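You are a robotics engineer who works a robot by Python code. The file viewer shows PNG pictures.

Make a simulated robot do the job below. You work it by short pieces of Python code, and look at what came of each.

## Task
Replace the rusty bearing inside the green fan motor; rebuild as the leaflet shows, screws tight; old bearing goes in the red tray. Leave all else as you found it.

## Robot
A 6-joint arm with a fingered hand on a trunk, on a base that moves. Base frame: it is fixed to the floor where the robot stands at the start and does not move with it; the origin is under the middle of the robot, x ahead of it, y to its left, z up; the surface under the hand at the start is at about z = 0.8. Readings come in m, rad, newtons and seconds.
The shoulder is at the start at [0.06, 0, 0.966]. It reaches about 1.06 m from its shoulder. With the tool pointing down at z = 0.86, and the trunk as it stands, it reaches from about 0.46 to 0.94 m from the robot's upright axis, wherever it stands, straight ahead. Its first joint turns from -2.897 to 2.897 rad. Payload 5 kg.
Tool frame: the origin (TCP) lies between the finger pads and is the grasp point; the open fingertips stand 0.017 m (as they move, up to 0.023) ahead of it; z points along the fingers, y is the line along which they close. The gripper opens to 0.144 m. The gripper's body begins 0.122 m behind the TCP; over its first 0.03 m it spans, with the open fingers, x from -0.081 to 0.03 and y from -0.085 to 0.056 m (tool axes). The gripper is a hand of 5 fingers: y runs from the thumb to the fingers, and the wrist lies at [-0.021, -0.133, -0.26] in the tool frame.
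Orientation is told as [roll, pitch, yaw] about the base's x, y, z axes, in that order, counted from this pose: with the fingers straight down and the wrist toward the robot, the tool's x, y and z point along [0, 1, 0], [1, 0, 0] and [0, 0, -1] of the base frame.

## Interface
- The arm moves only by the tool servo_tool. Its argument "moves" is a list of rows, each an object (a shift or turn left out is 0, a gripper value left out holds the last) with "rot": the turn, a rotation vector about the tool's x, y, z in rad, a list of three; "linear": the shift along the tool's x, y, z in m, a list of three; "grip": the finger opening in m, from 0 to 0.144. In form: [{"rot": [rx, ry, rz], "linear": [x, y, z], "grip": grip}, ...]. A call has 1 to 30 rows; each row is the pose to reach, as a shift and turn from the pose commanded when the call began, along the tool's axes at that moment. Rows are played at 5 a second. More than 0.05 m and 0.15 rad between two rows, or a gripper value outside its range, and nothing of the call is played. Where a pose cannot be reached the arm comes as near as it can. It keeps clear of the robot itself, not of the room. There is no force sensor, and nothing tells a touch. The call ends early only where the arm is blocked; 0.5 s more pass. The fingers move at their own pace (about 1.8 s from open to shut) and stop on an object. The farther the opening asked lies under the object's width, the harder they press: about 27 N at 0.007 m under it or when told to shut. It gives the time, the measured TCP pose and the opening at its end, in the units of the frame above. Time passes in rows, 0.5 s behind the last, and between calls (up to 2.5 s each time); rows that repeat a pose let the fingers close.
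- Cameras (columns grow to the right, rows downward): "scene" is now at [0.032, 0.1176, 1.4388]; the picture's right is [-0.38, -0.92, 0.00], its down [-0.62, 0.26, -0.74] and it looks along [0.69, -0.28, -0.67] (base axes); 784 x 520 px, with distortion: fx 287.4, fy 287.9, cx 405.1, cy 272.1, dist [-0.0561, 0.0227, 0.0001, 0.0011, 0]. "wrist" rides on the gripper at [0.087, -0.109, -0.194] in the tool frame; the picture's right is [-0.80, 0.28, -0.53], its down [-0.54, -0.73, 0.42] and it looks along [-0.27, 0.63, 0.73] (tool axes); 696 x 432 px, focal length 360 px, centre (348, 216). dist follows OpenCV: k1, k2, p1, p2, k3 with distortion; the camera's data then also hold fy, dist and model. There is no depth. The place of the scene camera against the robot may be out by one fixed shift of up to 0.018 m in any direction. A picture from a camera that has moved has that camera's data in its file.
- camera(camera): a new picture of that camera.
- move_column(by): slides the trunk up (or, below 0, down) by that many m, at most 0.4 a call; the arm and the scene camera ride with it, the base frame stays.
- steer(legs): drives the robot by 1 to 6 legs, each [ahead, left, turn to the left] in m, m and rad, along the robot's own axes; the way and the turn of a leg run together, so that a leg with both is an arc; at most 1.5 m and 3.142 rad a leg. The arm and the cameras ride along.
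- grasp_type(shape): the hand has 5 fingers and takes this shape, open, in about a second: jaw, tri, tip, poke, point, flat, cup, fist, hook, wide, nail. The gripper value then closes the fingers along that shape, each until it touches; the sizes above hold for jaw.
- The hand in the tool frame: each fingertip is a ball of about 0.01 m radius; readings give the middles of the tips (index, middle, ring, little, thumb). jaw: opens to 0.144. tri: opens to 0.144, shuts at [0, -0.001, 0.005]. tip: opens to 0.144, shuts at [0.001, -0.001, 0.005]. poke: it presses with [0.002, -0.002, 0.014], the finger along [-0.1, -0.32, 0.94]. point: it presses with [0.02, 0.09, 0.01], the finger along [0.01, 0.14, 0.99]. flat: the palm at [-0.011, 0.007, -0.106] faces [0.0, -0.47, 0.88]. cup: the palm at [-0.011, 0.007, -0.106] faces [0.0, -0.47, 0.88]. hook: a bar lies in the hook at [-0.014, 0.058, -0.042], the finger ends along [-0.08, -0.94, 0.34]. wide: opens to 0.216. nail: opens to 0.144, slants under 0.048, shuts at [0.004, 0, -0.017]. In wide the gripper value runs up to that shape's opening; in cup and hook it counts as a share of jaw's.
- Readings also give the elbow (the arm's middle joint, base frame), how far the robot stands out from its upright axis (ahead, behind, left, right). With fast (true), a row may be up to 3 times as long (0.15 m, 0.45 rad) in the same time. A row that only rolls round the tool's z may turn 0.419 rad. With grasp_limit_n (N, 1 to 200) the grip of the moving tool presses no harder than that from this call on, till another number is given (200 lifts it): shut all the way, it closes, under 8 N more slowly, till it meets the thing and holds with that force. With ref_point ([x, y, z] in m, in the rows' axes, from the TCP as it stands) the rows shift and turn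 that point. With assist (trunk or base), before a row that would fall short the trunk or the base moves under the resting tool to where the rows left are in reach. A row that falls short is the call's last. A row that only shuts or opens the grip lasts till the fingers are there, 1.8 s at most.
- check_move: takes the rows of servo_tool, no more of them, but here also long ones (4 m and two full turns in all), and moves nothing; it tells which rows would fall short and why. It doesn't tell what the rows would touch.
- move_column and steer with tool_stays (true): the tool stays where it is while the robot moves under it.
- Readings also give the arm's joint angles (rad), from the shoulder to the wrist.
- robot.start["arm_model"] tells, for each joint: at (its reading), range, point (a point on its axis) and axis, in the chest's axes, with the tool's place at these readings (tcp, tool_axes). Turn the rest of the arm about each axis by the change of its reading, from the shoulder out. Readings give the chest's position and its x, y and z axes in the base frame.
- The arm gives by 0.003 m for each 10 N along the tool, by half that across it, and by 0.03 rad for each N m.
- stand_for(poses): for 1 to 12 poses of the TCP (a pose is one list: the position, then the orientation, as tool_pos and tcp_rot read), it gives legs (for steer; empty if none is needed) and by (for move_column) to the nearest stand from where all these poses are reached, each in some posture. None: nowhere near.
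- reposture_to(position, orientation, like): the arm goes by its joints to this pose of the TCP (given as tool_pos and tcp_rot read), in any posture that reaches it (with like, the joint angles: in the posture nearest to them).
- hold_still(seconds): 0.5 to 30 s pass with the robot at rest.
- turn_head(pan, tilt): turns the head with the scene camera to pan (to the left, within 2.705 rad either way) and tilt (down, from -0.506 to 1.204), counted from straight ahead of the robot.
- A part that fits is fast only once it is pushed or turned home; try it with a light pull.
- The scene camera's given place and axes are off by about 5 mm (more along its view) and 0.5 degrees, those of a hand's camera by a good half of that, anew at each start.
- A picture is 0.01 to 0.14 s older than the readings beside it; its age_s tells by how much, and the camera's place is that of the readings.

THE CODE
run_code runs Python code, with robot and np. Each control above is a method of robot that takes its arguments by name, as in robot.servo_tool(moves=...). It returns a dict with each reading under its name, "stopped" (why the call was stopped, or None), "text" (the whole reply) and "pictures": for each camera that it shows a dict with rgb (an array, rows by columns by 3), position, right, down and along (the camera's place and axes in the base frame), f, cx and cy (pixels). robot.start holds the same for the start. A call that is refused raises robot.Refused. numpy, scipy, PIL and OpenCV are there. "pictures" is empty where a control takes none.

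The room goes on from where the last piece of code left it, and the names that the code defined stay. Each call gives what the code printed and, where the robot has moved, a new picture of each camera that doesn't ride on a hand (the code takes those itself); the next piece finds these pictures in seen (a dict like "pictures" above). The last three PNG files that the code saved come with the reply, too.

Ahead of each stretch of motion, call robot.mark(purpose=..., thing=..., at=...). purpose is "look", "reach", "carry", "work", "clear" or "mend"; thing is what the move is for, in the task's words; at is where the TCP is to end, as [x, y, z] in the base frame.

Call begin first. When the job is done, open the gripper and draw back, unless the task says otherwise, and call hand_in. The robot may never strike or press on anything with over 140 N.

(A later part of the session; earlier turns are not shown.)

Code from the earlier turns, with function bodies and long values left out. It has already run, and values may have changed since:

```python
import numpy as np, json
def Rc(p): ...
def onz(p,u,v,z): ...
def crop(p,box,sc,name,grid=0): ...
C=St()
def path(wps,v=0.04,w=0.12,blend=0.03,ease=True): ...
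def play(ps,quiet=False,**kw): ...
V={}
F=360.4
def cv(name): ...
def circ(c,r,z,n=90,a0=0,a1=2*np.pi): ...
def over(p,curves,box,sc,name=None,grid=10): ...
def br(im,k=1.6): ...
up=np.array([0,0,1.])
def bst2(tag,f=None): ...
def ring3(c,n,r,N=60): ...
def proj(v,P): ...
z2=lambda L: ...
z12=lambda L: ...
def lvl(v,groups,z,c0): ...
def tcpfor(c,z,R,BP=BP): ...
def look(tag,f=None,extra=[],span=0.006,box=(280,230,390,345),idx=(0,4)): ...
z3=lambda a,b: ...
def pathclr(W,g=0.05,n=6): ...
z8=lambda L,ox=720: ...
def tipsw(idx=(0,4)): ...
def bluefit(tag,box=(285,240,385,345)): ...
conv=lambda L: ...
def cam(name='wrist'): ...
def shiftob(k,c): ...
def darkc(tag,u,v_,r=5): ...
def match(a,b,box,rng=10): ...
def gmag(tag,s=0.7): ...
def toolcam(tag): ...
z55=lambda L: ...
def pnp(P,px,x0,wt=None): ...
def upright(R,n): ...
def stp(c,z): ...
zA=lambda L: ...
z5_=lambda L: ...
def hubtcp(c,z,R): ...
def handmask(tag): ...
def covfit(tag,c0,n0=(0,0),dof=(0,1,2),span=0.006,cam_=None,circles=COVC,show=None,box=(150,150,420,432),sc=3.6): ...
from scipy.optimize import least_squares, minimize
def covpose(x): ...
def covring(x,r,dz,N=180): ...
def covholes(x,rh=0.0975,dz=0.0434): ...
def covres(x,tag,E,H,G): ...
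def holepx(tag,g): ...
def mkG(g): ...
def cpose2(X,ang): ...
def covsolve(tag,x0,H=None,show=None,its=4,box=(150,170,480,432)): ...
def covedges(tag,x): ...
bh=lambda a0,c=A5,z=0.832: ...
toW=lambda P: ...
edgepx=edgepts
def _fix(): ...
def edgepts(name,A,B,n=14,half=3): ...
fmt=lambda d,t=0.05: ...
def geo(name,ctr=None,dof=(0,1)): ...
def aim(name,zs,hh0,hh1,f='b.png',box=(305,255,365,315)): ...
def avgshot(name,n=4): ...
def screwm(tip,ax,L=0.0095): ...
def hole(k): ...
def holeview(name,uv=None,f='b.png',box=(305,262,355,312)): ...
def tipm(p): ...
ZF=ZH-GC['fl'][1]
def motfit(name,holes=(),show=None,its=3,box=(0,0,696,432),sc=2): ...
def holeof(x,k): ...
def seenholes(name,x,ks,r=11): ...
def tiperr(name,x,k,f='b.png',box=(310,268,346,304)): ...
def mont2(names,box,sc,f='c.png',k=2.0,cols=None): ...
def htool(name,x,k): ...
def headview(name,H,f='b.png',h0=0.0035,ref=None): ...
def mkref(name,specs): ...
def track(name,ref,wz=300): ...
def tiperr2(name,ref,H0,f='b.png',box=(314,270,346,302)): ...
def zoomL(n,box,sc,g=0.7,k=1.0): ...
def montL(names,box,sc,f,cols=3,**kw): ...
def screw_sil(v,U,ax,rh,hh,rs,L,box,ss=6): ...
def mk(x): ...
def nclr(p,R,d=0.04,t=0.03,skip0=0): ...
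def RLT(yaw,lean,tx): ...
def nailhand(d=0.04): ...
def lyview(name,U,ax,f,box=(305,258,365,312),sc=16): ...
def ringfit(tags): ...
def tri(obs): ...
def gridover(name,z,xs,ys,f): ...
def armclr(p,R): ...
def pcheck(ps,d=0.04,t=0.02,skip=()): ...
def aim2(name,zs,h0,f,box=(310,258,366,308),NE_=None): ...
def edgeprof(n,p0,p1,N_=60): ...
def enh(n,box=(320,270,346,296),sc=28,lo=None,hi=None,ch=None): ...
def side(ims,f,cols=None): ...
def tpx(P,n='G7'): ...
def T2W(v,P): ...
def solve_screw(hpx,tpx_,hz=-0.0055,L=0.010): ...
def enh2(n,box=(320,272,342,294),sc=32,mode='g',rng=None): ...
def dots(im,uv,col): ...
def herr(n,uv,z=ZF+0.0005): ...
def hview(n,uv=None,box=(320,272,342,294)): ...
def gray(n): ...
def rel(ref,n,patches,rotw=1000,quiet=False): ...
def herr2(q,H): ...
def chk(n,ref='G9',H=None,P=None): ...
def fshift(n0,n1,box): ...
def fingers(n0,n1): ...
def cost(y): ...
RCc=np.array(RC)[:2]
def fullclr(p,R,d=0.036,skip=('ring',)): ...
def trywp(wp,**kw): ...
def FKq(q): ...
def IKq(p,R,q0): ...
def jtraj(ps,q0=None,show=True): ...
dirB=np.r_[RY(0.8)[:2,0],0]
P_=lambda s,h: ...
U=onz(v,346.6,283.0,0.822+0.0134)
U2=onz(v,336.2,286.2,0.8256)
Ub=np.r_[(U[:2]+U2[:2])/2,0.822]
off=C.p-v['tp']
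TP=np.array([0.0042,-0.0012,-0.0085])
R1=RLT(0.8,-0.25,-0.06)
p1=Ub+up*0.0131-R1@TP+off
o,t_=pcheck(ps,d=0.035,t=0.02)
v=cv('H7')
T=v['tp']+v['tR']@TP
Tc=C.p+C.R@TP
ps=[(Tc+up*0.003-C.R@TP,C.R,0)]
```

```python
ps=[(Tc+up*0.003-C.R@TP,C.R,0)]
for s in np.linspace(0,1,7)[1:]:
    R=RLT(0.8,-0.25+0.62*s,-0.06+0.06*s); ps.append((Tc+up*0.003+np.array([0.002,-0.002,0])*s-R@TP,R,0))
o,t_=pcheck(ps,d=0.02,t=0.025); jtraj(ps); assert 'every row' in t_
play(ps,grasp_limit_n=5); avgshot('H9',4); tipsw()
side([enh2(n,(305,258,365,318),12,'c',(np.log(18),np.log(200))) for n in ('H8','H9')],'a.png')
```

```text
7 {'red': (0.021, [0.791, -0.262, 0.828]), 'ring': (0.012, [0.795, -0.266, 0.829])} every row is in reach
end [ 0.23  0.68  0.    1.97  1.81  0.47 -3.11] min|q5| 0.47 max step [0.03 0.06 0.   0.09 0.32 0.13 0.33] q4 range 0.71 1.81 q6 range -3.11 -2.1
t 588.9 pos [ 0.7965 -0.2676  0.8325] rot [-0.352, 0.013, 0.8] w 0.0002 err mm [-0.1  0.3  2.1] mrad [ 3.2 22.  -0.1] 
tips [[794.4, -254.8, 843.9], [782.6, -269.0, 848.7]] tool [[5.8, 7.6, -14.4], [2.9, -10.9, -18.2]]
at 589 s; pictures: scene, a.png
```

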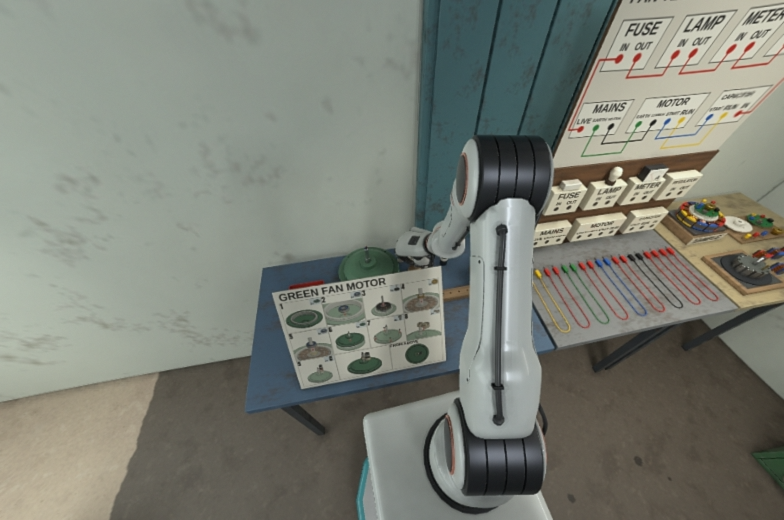

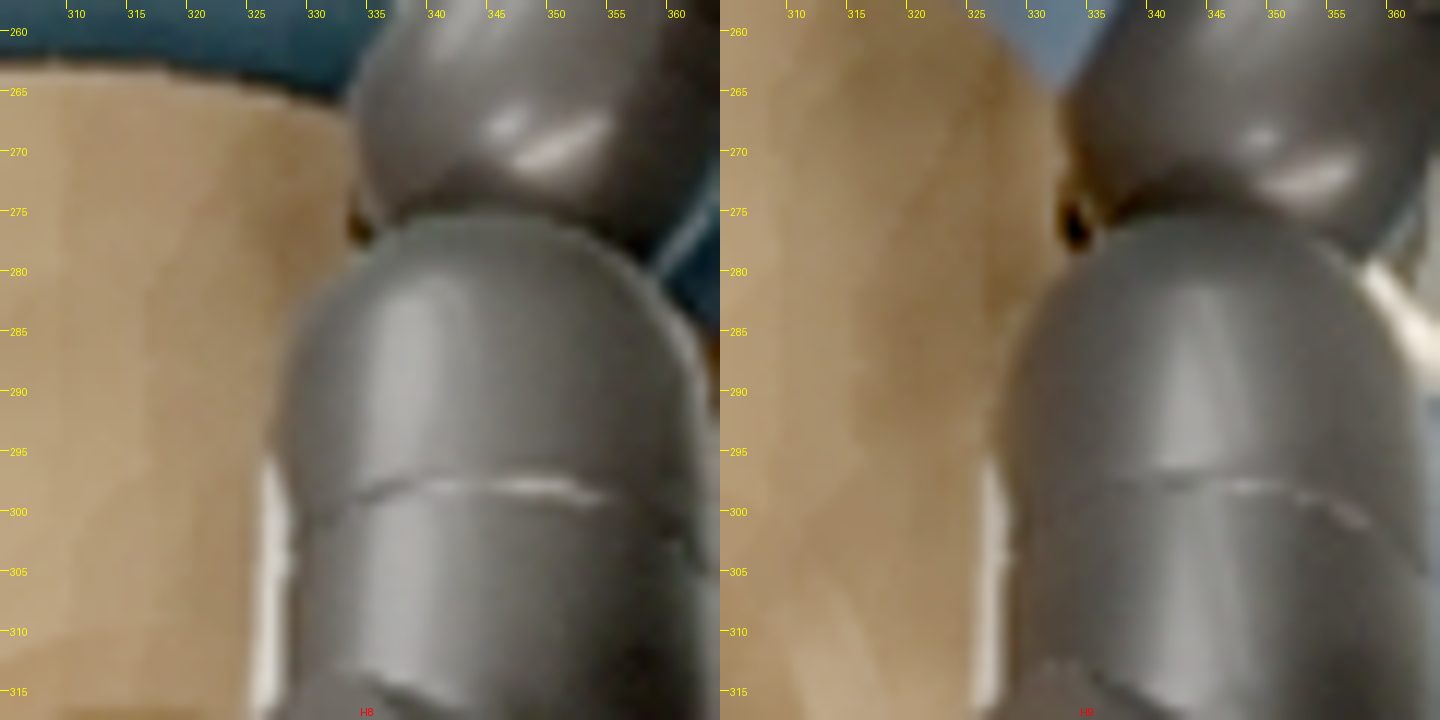

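```python
p0=C.p.copy(); P_=lambda s,h:p0+dirB*s/1000+up*h/1000
R2=RLT(0.8,0.33,0.0); dR=C.R@TP-R2@TP
play([(P_(0,-2.5)+dR,R2,0),(P_(1.2,-4.2)+dR,R2,0),(P_(2.4,-5.8)+dR,R2,0),(P_(3.3,-7.3)+dR,R2,0)],grasp_limit_n=5); tipsw()
play([(C.p,C.R,0.016)],grasp_limit_n=5); avgshot('H10',4)
side([enh2('H10',(305,250,385,320),12,'c',(np.log(18),np.log(200)))],'a.png')
```

```text
t 590.2 pos [ 0.7941 -0.2653  0.8257] rot [-0.327, 0.001, 0.801] w 0.0002 err mm [0.1 0.1 2.9] mrad [1.4 2.8 1. ] 
tips [[791.1, -251.7, 838.8], [780.4, -267.1, 842.0]] tool [[6.8, 7.7, -16.1], [2.9, -10.9, -18.2]]
t 591.7 pos [ 0.7939 -0.2658  0.8254] rot [-0.323, 0.001, 0.801] w 0.0163 err mm [-0.1 -0.4  2.6] mrad [4.2 5.7 1. ]
at 592 s; pictures: scene, a.png
```

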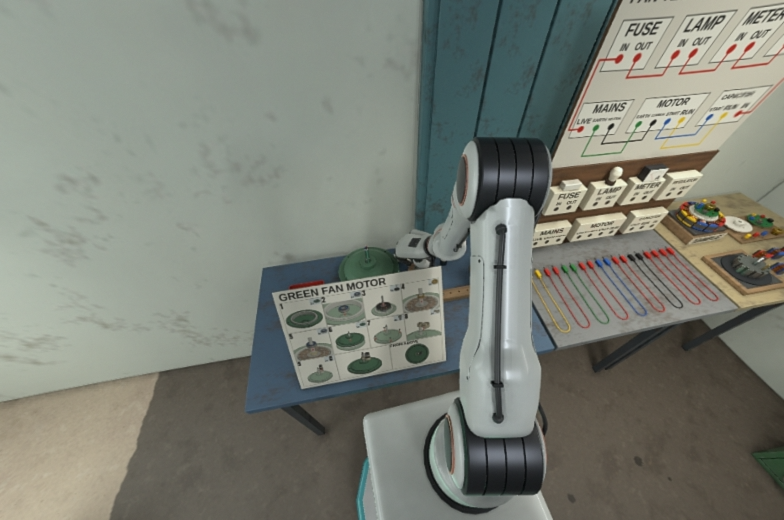

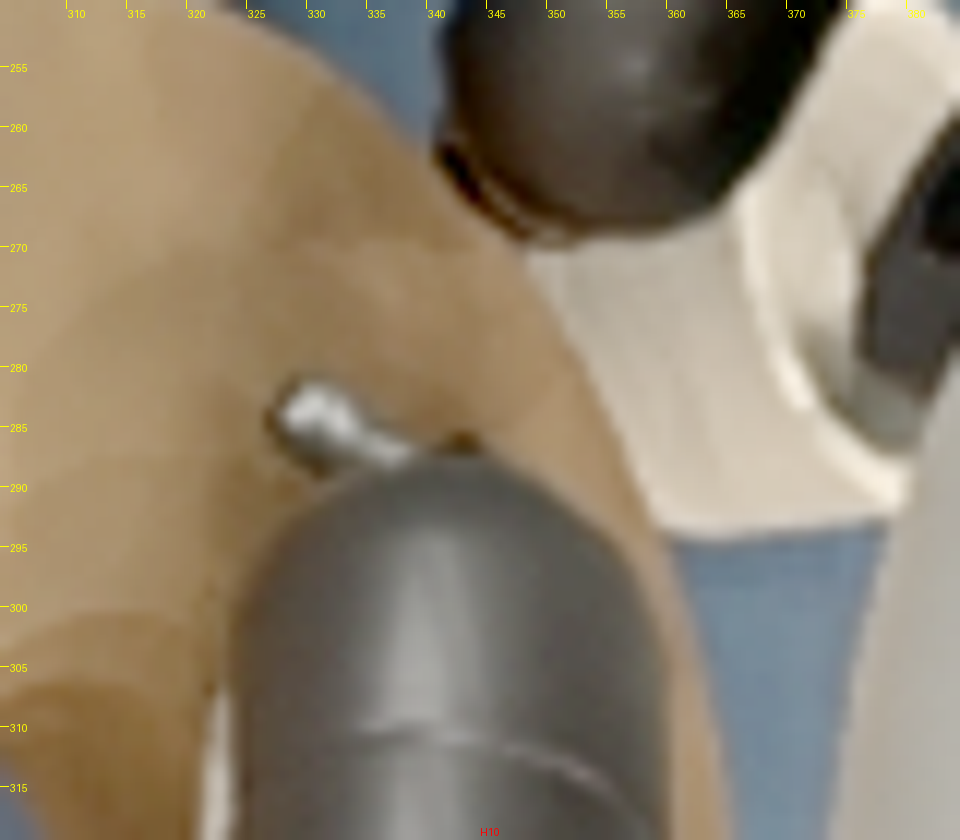

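```python
v=cv('H10'); Tb=onz(v,330.3,285.2,0.8245); Hb=Tb-dirB*0.0116; Hb[2]=0.82665; print(Tb,Hb,proj(v,Hb))
HC=np.array([0.0042,-0.0015,-0.0068])
for lean,tx in ((-0.58,-0.03),(-0.58,0.03),(-0.52,-0.03)):
    R=RLT(0.8,lean,tx); c=fullclr(Hb-R@HC,R); print(lean,tx,{k:round(x,3) for k,x in c.items() if x<0.02})
Rg_=RLT(0.8,-0.56,0.0); pg=Hb-Rg_@HC; ph=pg-Rg_[:,2]*0.010+up*0.001
ps=path([(C.p+up*0.006,RLT(0.8,0.2,0),0.018),(ph,Rg_,0.018)],v=0.01,w=0.12,blend=0.004); o,t_=pcheck(ps,d=0.038,t=0.02); jtraj(ps)
if min([x[0] for k,x in o.items() if k!='ring']+[1])>0.004 and 'every row' in t_:
    robot.mark(purpose='mend',thing='toppled screw, gripping its head',at=pg.tolist())
    play(ps,grasp_limit_n=5); avgshot('H11',6)
    side([enh2('H11',(305,255,365,315),14,'c',(np.log(18),np.log(200)))],'a.png'); br(crop(V['H11'],(0,0,696,432),2,None,50),1.3).save('b.png')
```

```text
[ 0.7861 -0.2618  0.8245] [ 0.7945 -0.2699  0.8266] [[343.5295 294.73  ]]
-0.58 -0.03 {'wall': 0.014, 'holder': 0.014, 'arm_red': 0.006, 'ringf': 0.008}
-0.58 0.03 {'wall': 0.011, 'holder': 0.013, 'arm_red': 0.019, 'ringf': 0.009}
-0.52 -0.03 {'wall': 0.017, 'holder': 0.015, 'arm_red': 0.014, 'ringf': 0.008}
9 {'dome': (0.018, [0.794, -0.265, 0.825]), 'ring': (0.008, [0.794, -0.265, 0.825]), 'wall': (0.011, [0.799, -0.272, 0.828]), 'holder': (0.017, [0.799, -0.272, 0.828])} every row is in reach
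end [ 0.41  1.22  0.    1.02  0.38  1.54 -1.87] min|q5| 0.48 max step [0.03 0.1  0.   0.15 0.32 0.16 0.32] q4 range 0.38 1.7 q6 range -2.99 -1.87
t 594.0 pos [ 0.7998 -0.2734  0.8293] rot [0.565, -0.002, 0.801] w 0.0184 err mm [ 0.5 -0.9  1.2] mrad [4.9 2.2 1. ]
at 594 s; pictures: scene, a.png, b.png
```

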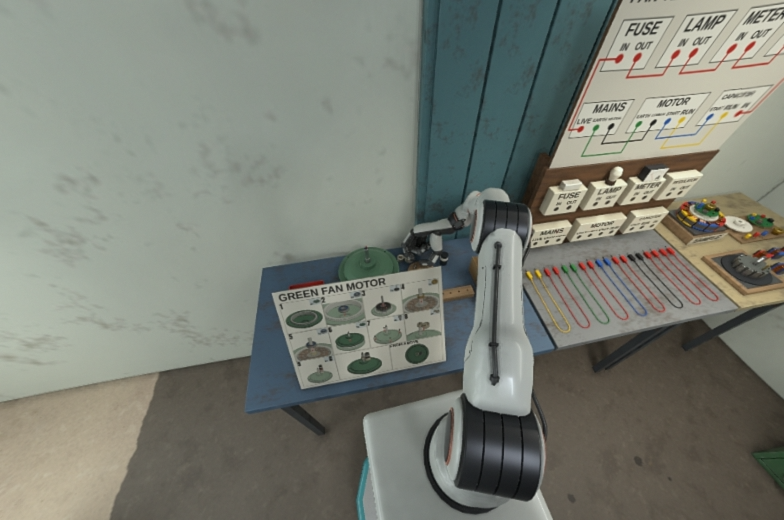

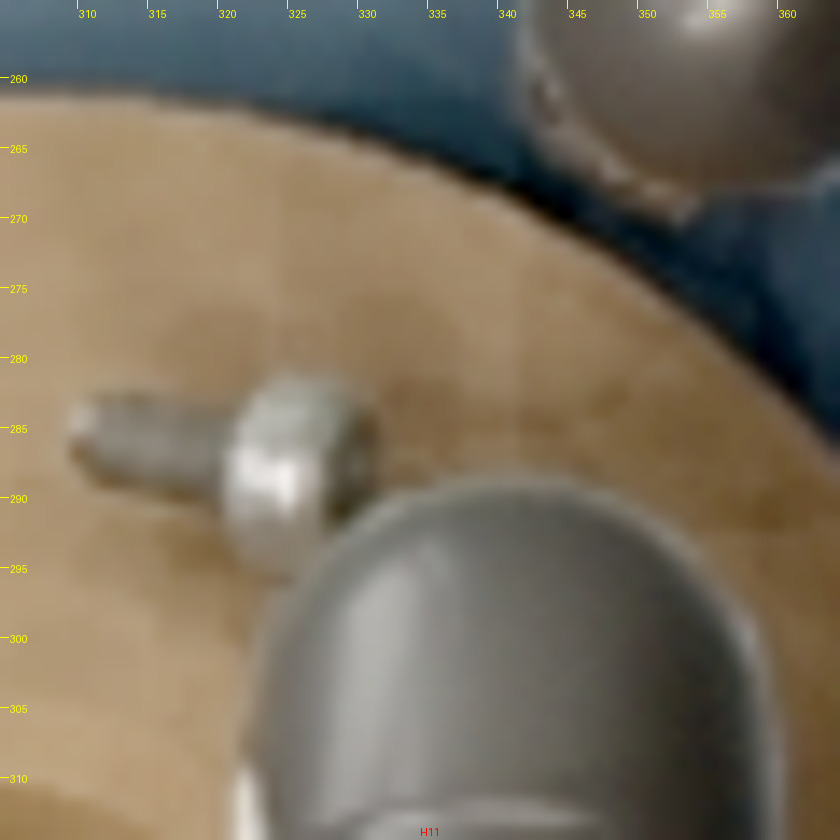

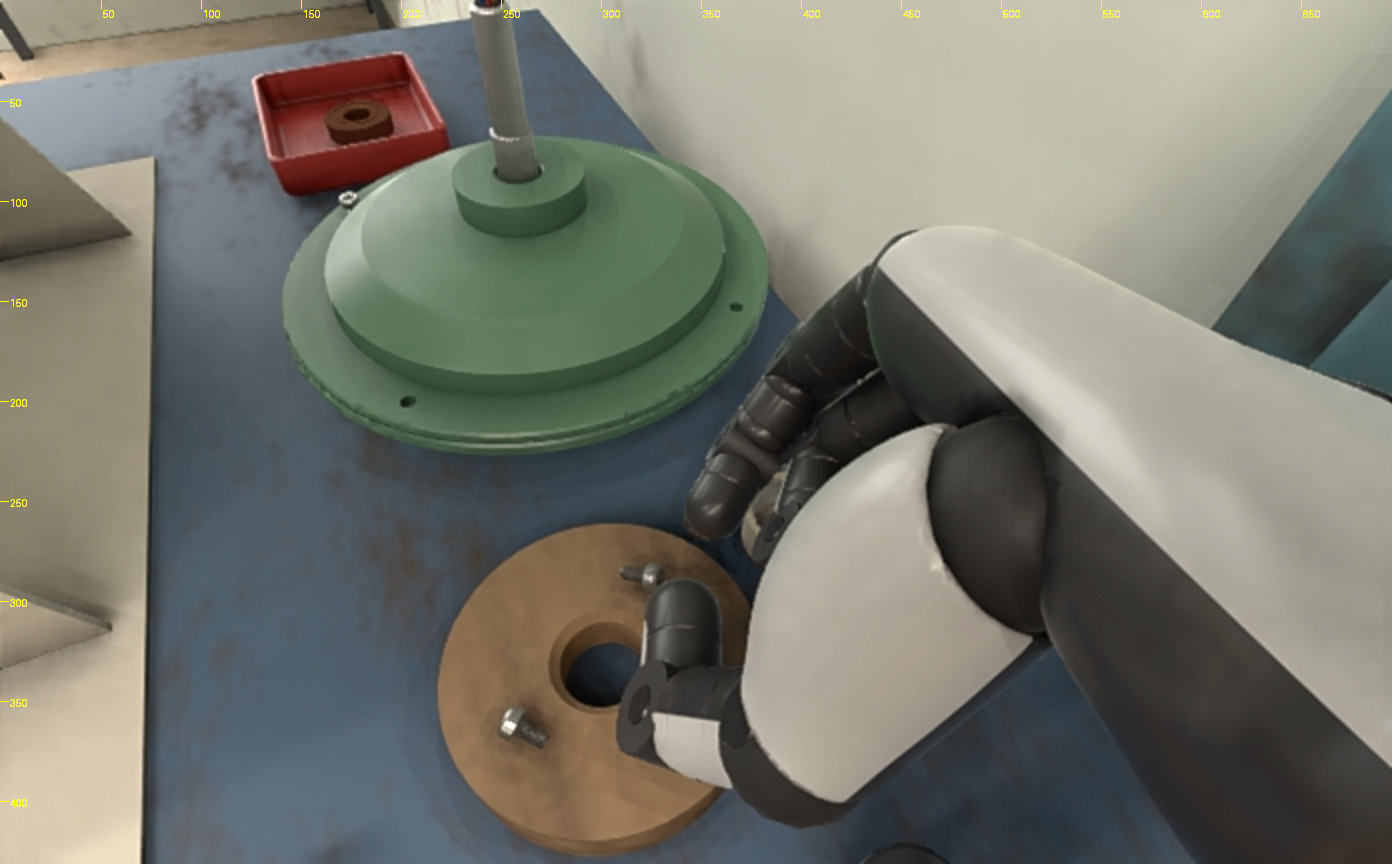

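```python
def ringfit(n,mask):
    v=cv(n); x=np.r_[RCc,0.822]
    for it in range(2):
        P=circ(x[:2],0.05,x[2],200); uv=proj(v,P); e,s,nn=edgepx(n,uv,half=3.0-it); m=mask(uv[:,0],uv[:,1])&(s>3); e=e[m]
        def f(y):
            d=np.c_[(e[:,0]-347.5)/F,(e[:,1]-215.5)/F,np.ones(len(e))]@Rc(v).T; t=(y[2]-v['position'][2])/d[:,2]; Q=v['position']+d*t[:,None]
            return (np.linalg.norm(Q[:,:2]-y[:2],axis=1)-0.05)*1500
        o=least_squares(f,x,loss='soft_l1',f_scale=.3,x_scale=1e-3); x=o.x
    print(n,'ring',x.round(4),len(e),'rms %.2f'%np.sqrt(np.mean(o.fun**2))); return x
xr=ringfit('H11',lambda u,w:((u<340)&(w<395))|((u>361)&(u<373)&(w<300)))
ringfit('H4',lambda u,w:(u<325)&(u>235)); ringfit('G8',lambda u,w:(u>110)&(w<425))
def lyfit(n,hpx,tpx_,zs):
    v=cv(n); Hc=onz(v,*hpx,zs+0.0049); T=onz(v,*tpx_,zs+0.0025); d=T-Hc; print('head',Hc.round(4),'tip',T.round(4),'len',round(np.linalg.norm(d)*1000,1),'yaw',round(np.arctan2(-d[0],d[1]),2)); return Hc,d/np.linalg.norm(d)
def sdraw(im,v,Hc,d,L=0.0098):
    for P,r,col in ((Hc-d*.0019,.0043,(255,0,0)),(Hc+d*.0019,.00465,(255,0,0)),(Hc+d*.0019,.0025,(0,255,0)),(Hc+d*(.0019+L),.0022,(0,255,255))): dots(im,proj(v,ring3(P,d,r,28)),col)
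    return im
Hc,dB=lyfit('H11',(326,288.6),(310.8,285.8),0.822); v=cv('H11')
side([sdraw(enh2('H11',(304,272,340,304),24,'c',(np.log(18),np.log(200))),v,Hc,dB)],'a.png')
print((v['tR'].T@(Hc-v['tp'])*1000).round(1),v['tR'].T@dB)
lyfit('H11',(256,361.5),(271.3,369.8),0.822)
```

```text
H11 ring [ 0.7674 -0.2838  0.8225] 102 rms 0.09
H4 ring [ 0.7678 -0.2843  0.8222] 87 rms 0.21
G8 ring [ 0.7672 -0.2845  0.8225] 103 rms 0.11
head [ 0.7922 -0.2674  0.8269] tip [ 0.7846 -0.2597  0.8245] len 11.1 yaw 0.78
[ 6.4 -1.1  6.8] [0.7094 0.0174 0.7046]
head [ 0.7364 -0.2917  0.8269] tip [ 0.7426 -0.2992  0.8245] len 10.0 yaw -2.45
at 594 s; pictures: a.png
```

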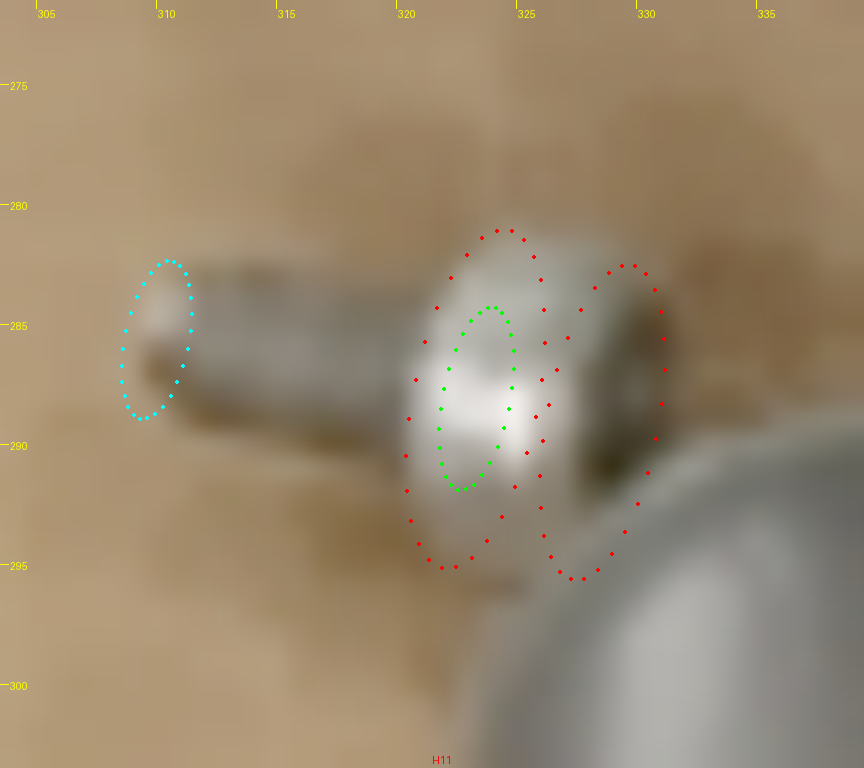

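```python
Hc,dB=lyfit('H11',(326,288.6),(310.8,285.8),0.8224)
e=Hc-(v['tp']+v['tR']@HC); p1=C.p+e-up*0.0004; print(e*1000)
play([(C.p+e*0.45,C.R,0.018),(C.p+e*0.85,C.R,0.018),(p1,C.R,0.018)],grasp_limit_n=5); avgshot('H12',6); tipsw()
xr=ringfit('H12',lambda u,w:((u<340)&(w<395))); v=cv('H12'); Hp=v['tp']+v['tR']@HC; print('pinch over ring',(Hp[2]-xr[2])*1000)
side([sdraw(enh2('H12',(316,268,352,300),24,'c',(np.log(18),np.log(200))),v,Hp,dB)],'a.png')
```

```text
head [ 0.7921 -0.2676  0.8273] tip [ 0.7845 -0.2599  0.8249] len 11.1 yaw 0.78
[-6.3078  6.4248 -9.8984]
t 594.9 pos [ 0.7939 -0.2667  0.8193] rot [0.565, -0.003, 0.801] w 0.0184 err mm [ 0.9 -0.7  1.5] mrad [5.6 1.5 1. ] 
tips [[811.5, -255.6, 834.7], [785.2, -285.8, 835.5]] tool [[4.1, 20.3, -15.6], [2.8, -19.7, -17.5]]
H12 ring [ 0.7676 -0.2843  0.8218] 85 rms 0.09
pinch over ring 5.419401928441481
at 595 s; pictures: scene, a.png
```

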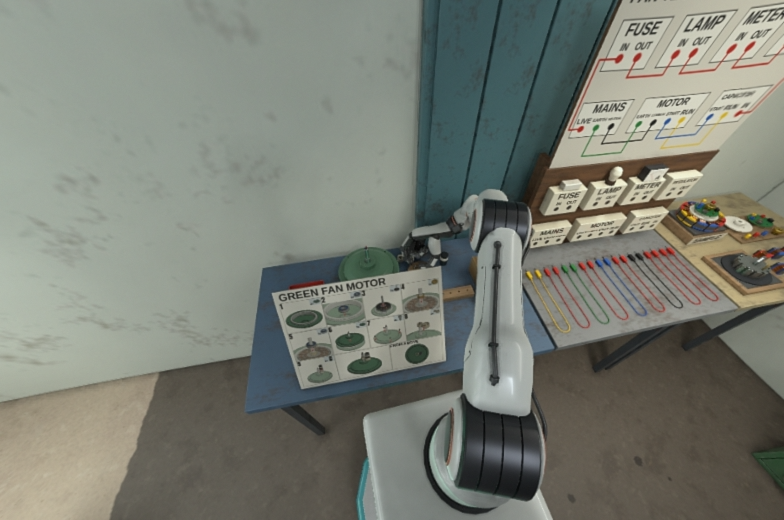

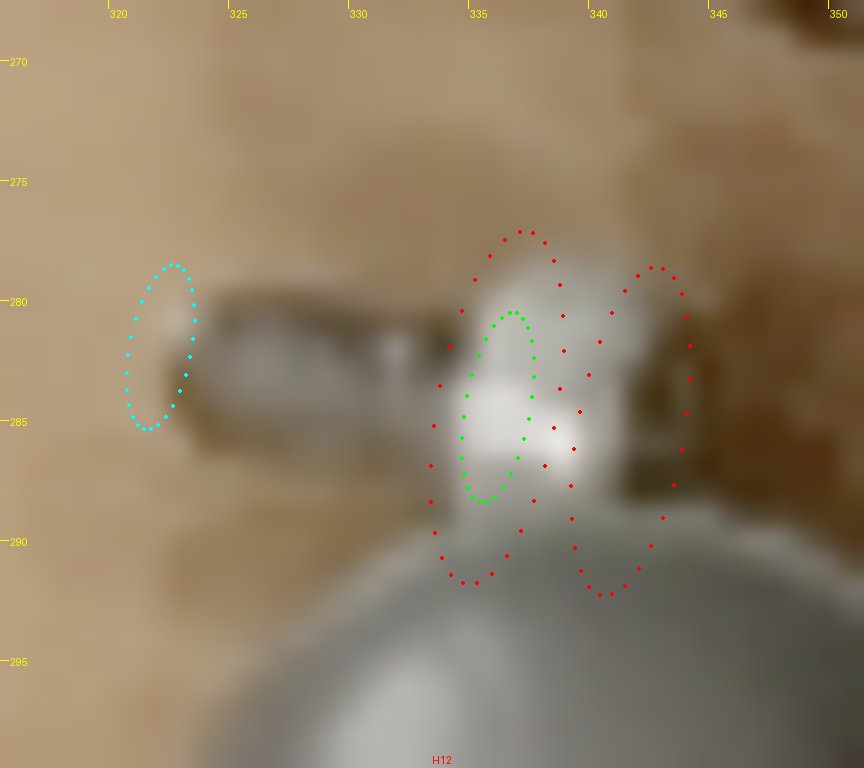

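```python
p1=C.p-up*0.0006-dirB*0.0003
play([(p1,C.R,0.018),(p1,C.R,0.0)],grasp_limit_n=5); avgshot('H13',4); tipsw()
play([(p1+up*0.004,C.R,0.0),(p1+up*0.010,C.R,0.0),(p1+up*0.016,C.R,0.0)],grasp_limit_n=5); avgshot('H14',10); tipsw()
side([enh2(n,(314,266,350,300),20,'c',(np.log(18),np.log(200))) for n in ('H13','H14')],'a.png')
```

```text
t 596.3 pos [ 0.7943 -0.2669  0.8189] rot [0.564, -0.002, 0.799] w 0.0009 err mm [ 1.1 -0.6  1.7] mrad [ 4.2  1.5 -1. ] 
tips [[804.5, -263.0, 834.8], [790.4, -281.4, 835.8]] tool [[4.6, 9.9, -15.9], [2.8, -13.1, -18.2]]
t 597.3 pos [ 0.7946 -0.2681  0.8341] rot [0.562, -0.002, 0.799] w 0.0 err mm [ 1.4 -1.8  0.9] mrad [ 2.8  0.  -1. ] 
tips [[804.1, -263.4, 849.7], [790.8, -282.3, 849.2]] tool [[5.3, 10.0, -15.1], [2.0, -12.8, -16.6]]
at 597 s; pictures: scene, a.png
```

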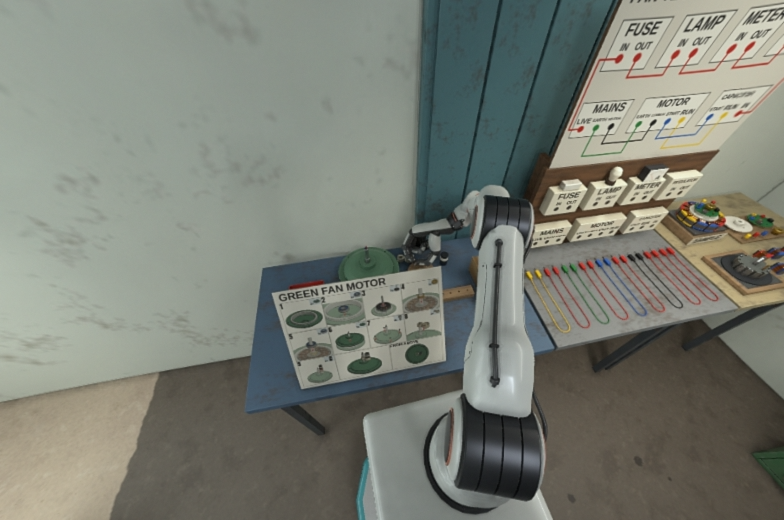

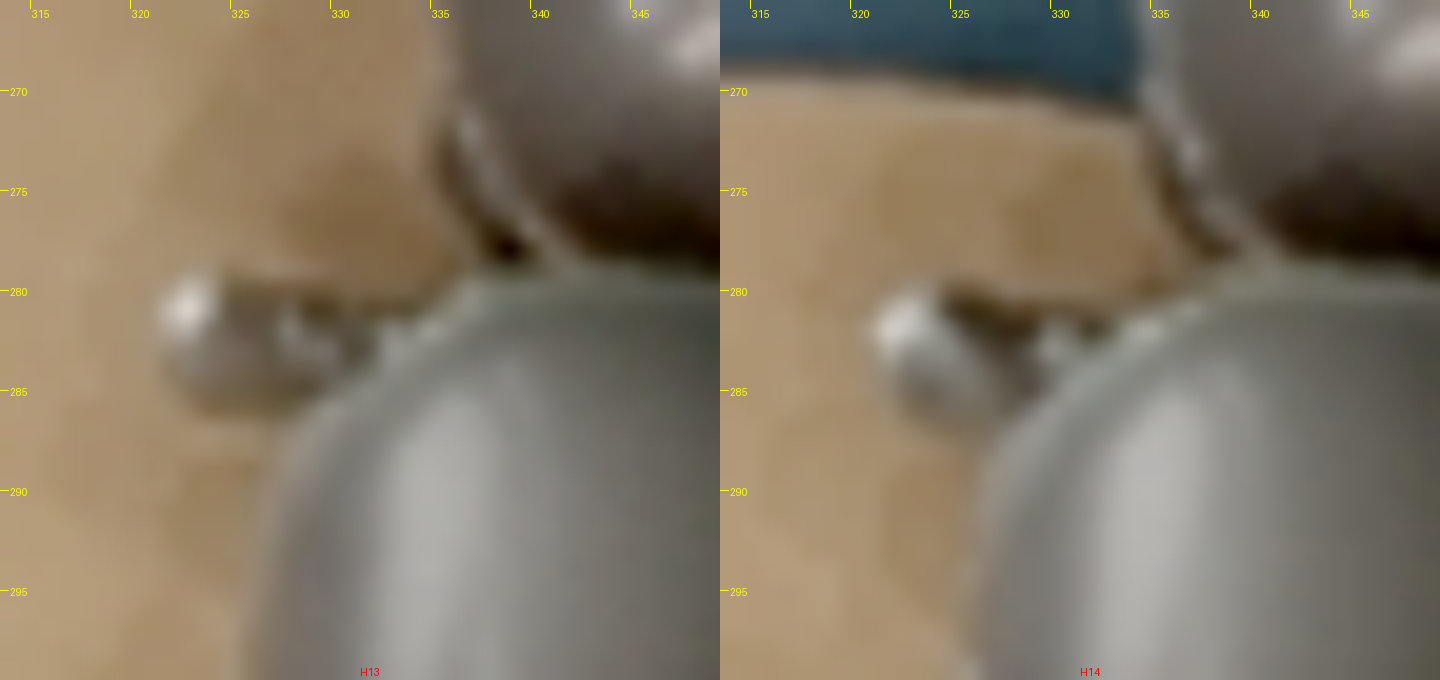

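```python
def heldfit(n,tp_px,Hc0=np.array([0.0038,-0.0015,-0.0065]),L=0.0113):
    f=lambda y:tpx(Hc0+L*np.array([np.sin(y[0])*np.cos(y[1]),np.sin(y[1]),np.cos(y[0])*np.cos(y[1])]),n)[0]-tp_px
    y=least_squares(f,[0.7,0]).x; d=np.array([np.sin(y[0])*np.cos(y[1]),np.sin(y[1]),np.cos(y[0])*np.cos(y[1])]); print('beta,gamma',y.round(2),'tip',((Hc0+L*d)*1000).round(1)); return Hc0+L*d,d
STIP,SD=heldfit('H14',(322.6,283.3)); v=cv('H14')
im=enh2('H14',(316,272,346,296),32,'c',(np.log(40),np.log(200))); sdraw(im,v,T2W(v,STIP-SD*.0113)[0],v['tR']@SD,0.0094); im.save('a.png')
HFL=hole('FL'); print(HFL)
for tx in (-0.1,0,0.1):
  for lean in (0.5,0.6,0.7):
    row=[]
    for yaw in (-0.9,-0.7,-0.5,-0.3,-0.1):
        R=RLT(yaw,lean,tx); p=HFL-up*0.003-R@STIP; c=nclr(p,R,0.022,1); a=armclr(p,R)
        row.append('%4.1f: w%3d d%3d s%3d a%3d'%(yaw,c['wall'][0]*1000,c['dome'][0]*1000,c['shaft'][0]*1000,min(a.values())*1000))
    print(tx,lean,' | '.join(row))
```

```text
beta,gamma [ 0.81 -0.05] tip [12.  -2.1  1.3]
[ 0.8829 -0.0364  0.8387]
-0.1 0.5 -0.9: w 15 d  5 s 47 a  6 | -0.7: w 18 d  3 s 50 a 47 | -0.5: w 24 d  1 s 53 a 54 | -0.3: w 32 d  0 s 52 a 52 | -0.1: w 40 d -1 s 53 a 46
-0.1 0.6 -0.9: w  9 d  6 s 56 a-27 | -0.7: w 14 d  5 s 58 a 21 | -0.5: w 21 d  3 s 61 a 42 | -0.3: w 30 d  1 s 61 a 44 | -0.1: w 39 d  0 s 60 a 38
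-0.1 0.7 -0.9: w  1 d  6 s 65 a-35 | -0.7: w  7 d  6 s 67 a-39 | -0.5: w 15 d  4 s 69 a 26 | -0.3: w 26 d  2 s 70 a 33 | -0.1: w 40 d  0 s 68 a 29
0 0.5 -0.9: w 10 d  4 s 47 a-15 | -0.7: w 12 d  4 s 51 a 46 | -0.5: w 16 d  3 s 55 a 63 | -0.3: w 22 d  1 s 56 a 66 | -0.1: w 30 d  0 s 59 a 63
0 0.6 -0.9: w  3 d  6 s 56 a-21 | -0.7: w  5 d  6 s 59 a -3 | -0.5: w 11 d  4 s 64 a 46 | -0.3: w 19 d  3 s 65 a 56 | -0.1: w 30 d  1 s 65 a 55
0 0.7 -0.9: w -4 d  6 s 65 a-28 | -0.7: w  0 d  5 s 68 a-28 | -0.5: w  7 d  5 s 72 a 18 | -0.3: w 17 d  4 s 74 a 40 | -0.1: w 28 d  2 s 73 a 43
0.1 0.5 -0.9: w  2 d  3 s 47 a -9 | -0.7: w  5 d  5 s 53 a 35 | -0.5: w  7 d  4 s 59 a 65 | -0.3: w 12 d  3 s 61 a 74 | -0.1: w 20 d  2 s 65 a 76
0.1 0.6 -0.9: w -7 d  4 s 56 a-15 | -0.7: w -1 d  5 s 61 a-16 | -0.5: w  3 d  5 s 67 a 38 | -0.3: w 10 d  4 s 69 a 59 | -0.1: w 19 d  3 s 71 a 65
0.1 0.7 -0.9: w-13 d  5 s 64 a-19 | -0.7: w -7 d  4 s 69 a-24 | -0.5: w -2 d  4 s 74 a-25 | -0.3: w  7 d  4 s 78 a 38 | -0.1: w 18 d  4 s 78 a 52
at 597 s; pictures: a.png
```

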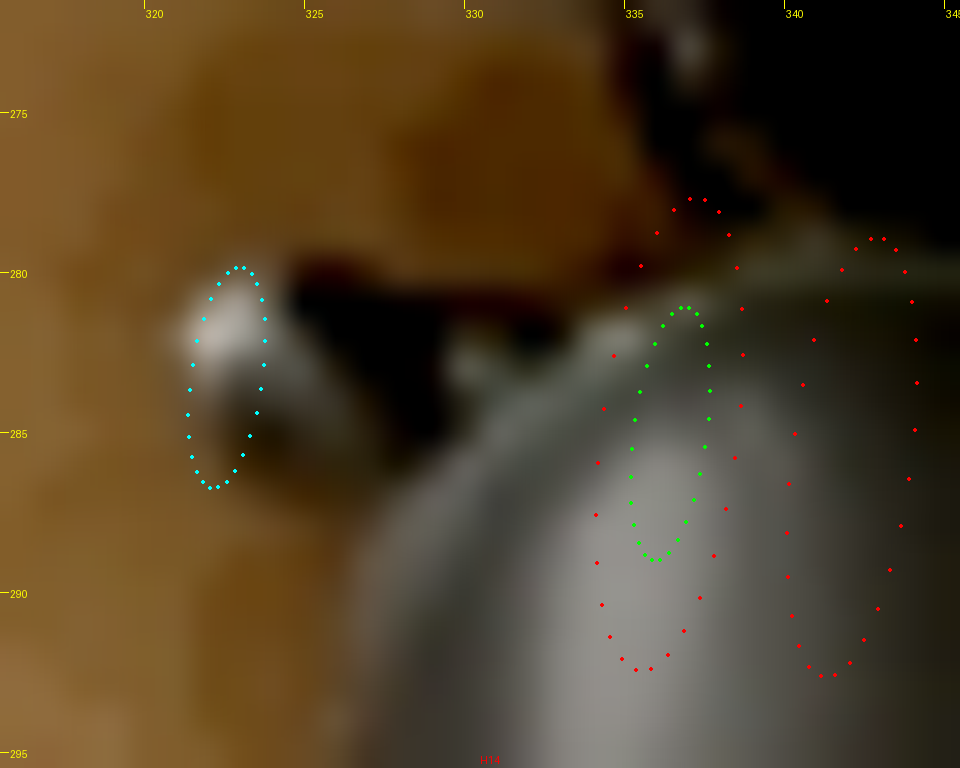

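```python
Rf=RLT(-0.35,0.66,-0.03); pf=HFL-Rf@STIP
wp=[(C.p+[0,0.005,0.035],RLT(0.72,-0.45,0),0),(np.array([0.845,-0.20,0.935]),RLT(0.3,0.0,0.0),0),(np.array([0.865,-0.11,0.945]),RLT(-0.1,0.35,0.0),0),(pf+[0,0,0.07],RLT(-0.32,0.6,-0.02),0),(pf+up*0.03,Rf,0),(pf+up*0.010,Rf,0)]
ps=path(wp,v=0.025,w=0.11,blend=0.02); o,t_=pcheck(ps,d=0.022,t=0.03); Q=jtraj(ps); print(Q[:,4:].round(2).T)
```

```text
19 {'wall': (0.017, [0.882, -0.045, 0.857]), 'ring': (0.029, [0.793, -0.265, 0.845]), 'shaft': (0.014, [0.862, -0.126, 0.943]), 'dome': (0.013, [0.882, -0.045, 0.857])} every row is in reach
end [-0.5   1.17  0.    1.01 -1.42  1.37  0.76] min|q5| 0.21 max step [0.09 0.13 0.   0.18 0.84 0.2  0.91] q4 range -1.42 0.84 q6 range -1.88 0.92
[[ 0.39  0.44  0.53  0.61  0.69  0.76  0.82  0.84  0.78  0.31 -0.54 -0.98 -1.15 -1.24 -1.28 -1.32 -1.37 -1.4  -1.42 -1.42]
 [ 1.53  1.44  1.3   1.14  0.97  0.81  0.65  0.49  0.33  0.21  0.23  0.36  0.54  0.72  0.91  1.11  1.3   1.36  1.38  1.37]
 [-1.88 -1.87 -1.85 -1.79 -1.73 -1.65 -1.57 -1.45 -1.24 -0.63  0.28  0.73  0.88  0.92  0.89  0.84  0.76  0.74  0.75  0.76]]
at 597 s; pictures: scene
```

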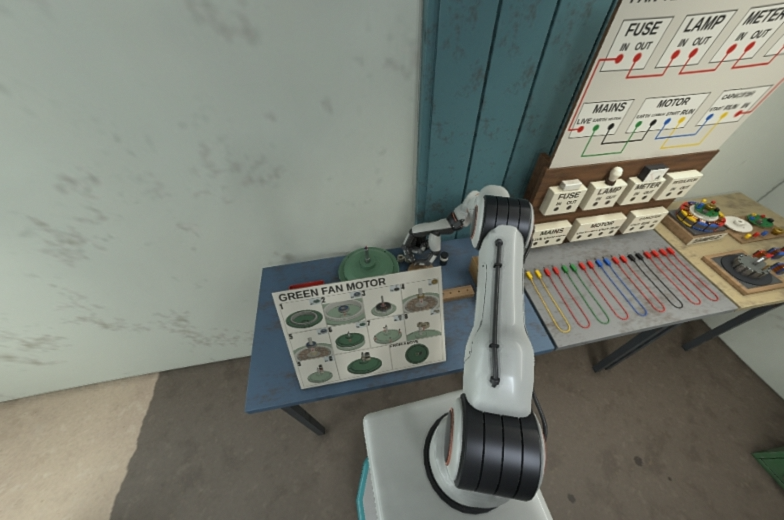

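```python
wp=[(C.p+[0,0.005,0.035],RLT(0.72,-0.45,0.02),0),(np.array([0.84,-0.20,0.94]),RLT(0.3,0.0,0.15),0),(np.array([0.858,-0.11,0.95]),RLT(-0.1,0.35,0.12),0),(pf+[-0.003,0,0.07],RLT(-0.32,0.6,0.0),0),(pf+up*0.03,Rf,0),(pf+up*0.010,Rf,0)]
ps=path(wp,v=0.022,w=0.09,blend=0.02); o,t_=pcheck(ps,d=0.022,t=0.03); Q=jtraj(ps)
if min([x[0] for k,x in o.items()]+[1])>0.009 and 'every row' in t_:
    robot.mark(purpose='carry',thing='screw to the far left hole',at=pf.tolist())
    play(ps,grasp_limit_n=5); avgshot('I0',10); tipsw()
    side([enh2(n,(302,270,342,304),18,'c',(np.log(18),np.log(200))) for n in ('H14','I0')],'a.png'); br(crop(V['I0'],(0,0,696,432),2,None,50),1.3).save('b.png')
```

```text
22 {'wall': (0.017, [0.882, -0.045, 0.857]), 'ring': (0.028, [0.793, -0.265, 0.844]), 'shaft': (0.02, [0.855, -0.126, 0.948]), 'dome': (0.013, [0.882, -0.045, 0.857])} every row is in reach
end [-0.5   1.17  0.    1.01 -1.42  1.37  0.76] min|q5| 0.46 max step [0.06 0.11 0.   0.13 0.28 0.15 0.36] q4 range -1.42 0.58 q6 range -1.88 0.76
t 602.8 pos [ 0.8829 -0.0449  0.859 ] rot [-0.66, -0.026, -0.331] w 0.0 err mm [1.  0.3 1.9] mrad [-0.5 -2.2  0.6] 
tips [[896.5, -35.4, 867.9], [874.8, -27.5, 871.4]] tool [[5.3, 10.0, -15.1], [3.1, -13.0, -18.5]]
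at 603 s; pictures: scene, a.png, b.png
```

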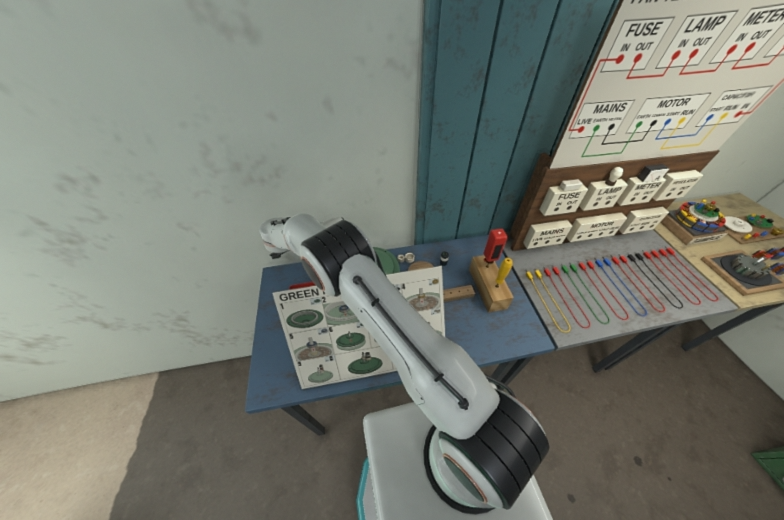

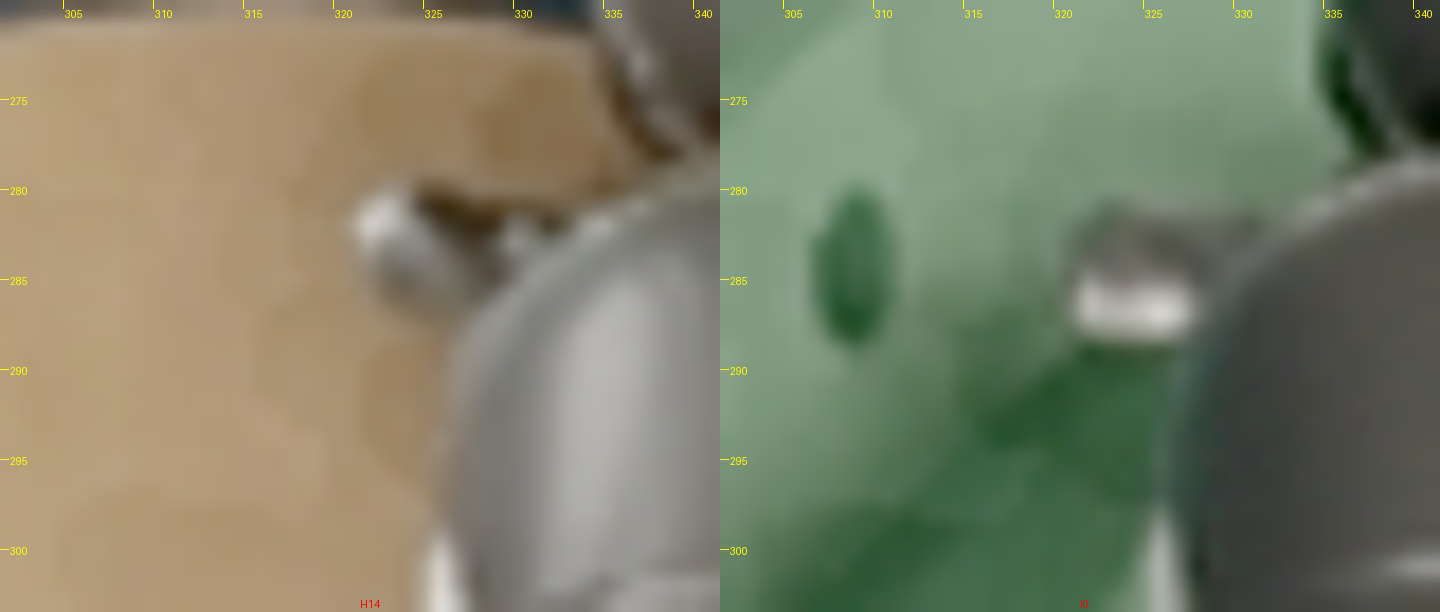

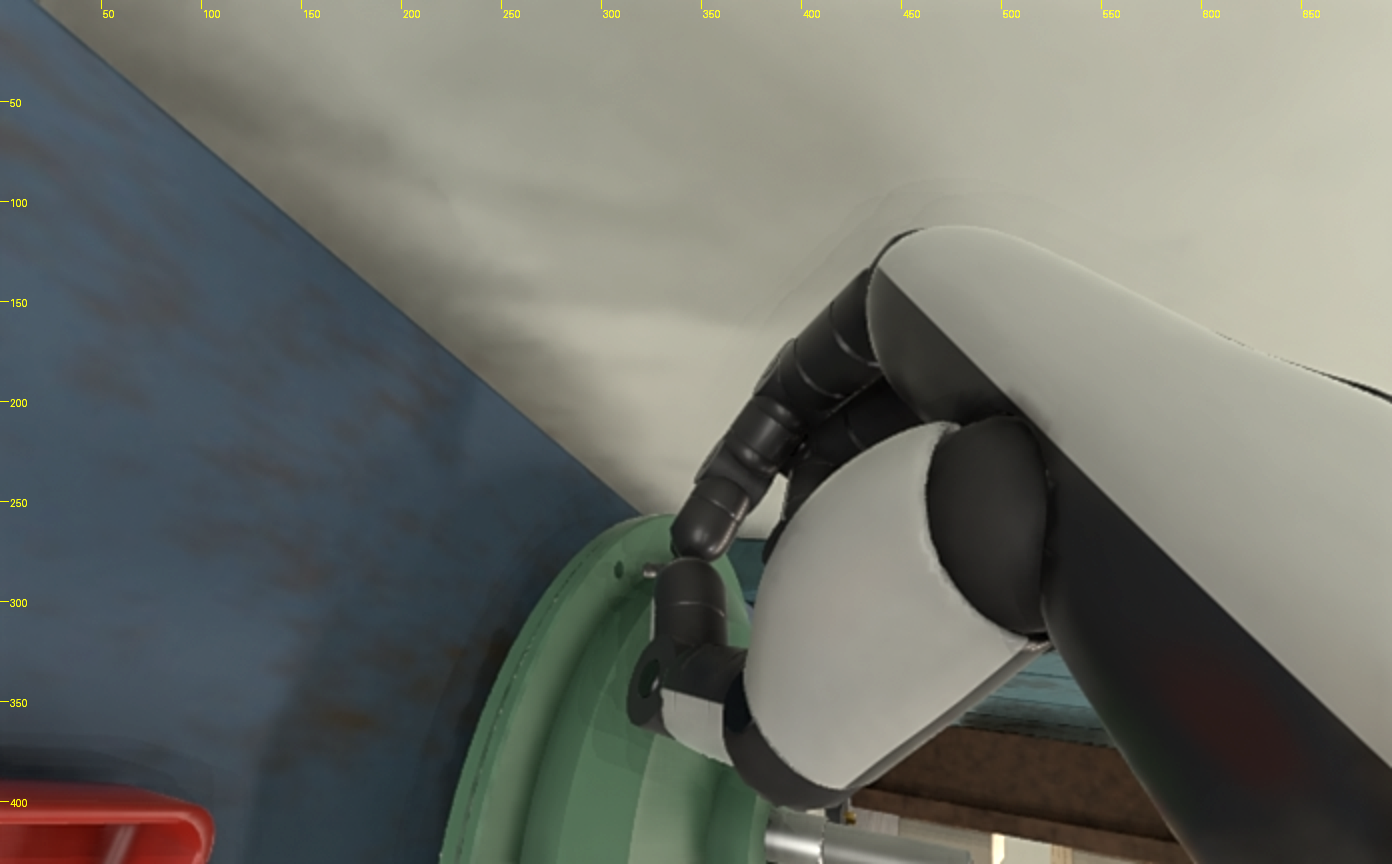

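```python
STIP,SD=heldfit('I0',(322.3,284.7)); v=cv('I0')
hp=darkc('I0',309,284,7); print(hp)
for z in (ZF-0.001,ZF,ZF+0.001):
    H=onz(v,*hp,z); print(z,H.round(4),'vs known',((H-HFL)*1000).round(1),'tool',(v['tR'].T@(H-v['tp'])*1000).round(1))
T=T2W(v,STIP)[0]; print('tip',T, 'axis',v['tR']@SD, 'los',(T-v['position'])/np.linalg.norm(T-v['position']))
xI=motfit('I0',[hp],show='b.png'); print(holeof(xI,'FL'))
ims=[enh2('I0',(302,272,338,298),22,m,r_) for m,r_ in (('c',(np.log(40),np.log(160))),('g',None))]
ims2=[enh2('I0',(302,272,338,298),22,m,r_) for m,r_ in (('c',(np.log(40),np.log(160))),('g',None))]
for im in ims2: sdraw(im,v,T-v['tR']@SD*.0113,v['tR']@SD,0.0094); dots(im,proj(v,circ(onz(v,*hp,ZF)[:2],.0029,ZF,24)),(255,0,0))
side(ims+ims2,'a.png',2)
```

```text
beta,gamma [ 0.8  -0.13] tip [11.8 -3.   1.3]
(310.7674000898069, 286.5765603951504)
0.8376882918860616 [ 0.8829 -0.0437  0.8377] vs known [-0.1 -7.3 -1. ] tool [13.8 -1.  15.5]
0.8386882918860616 [ 0.8825 -0.042   0.8387] vs known [-0.4 -5.6  0. ] tool [14.4 -1.9 13.7]
0.8396882918860616 [ 0.8821 -0.0402  0.8397] vs known [-0.8 -3.8  1. ] tool [15.  -2.8 11.9]
tip [ 0.8829 -0.0362  0.85  ] axis [-0.059   0.1614 -0.9851] los [ 0.1984 -0.8674 -0.4564]
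I0 motor [ 0.8105 -0.1077  0.8802 -0.8312] rms 0.00 [0, 0, 0] hole res [-0.  0.]
[ 0.8825 -0.042   0.8387]
at 603 s; pictures: b.png, a.png
```

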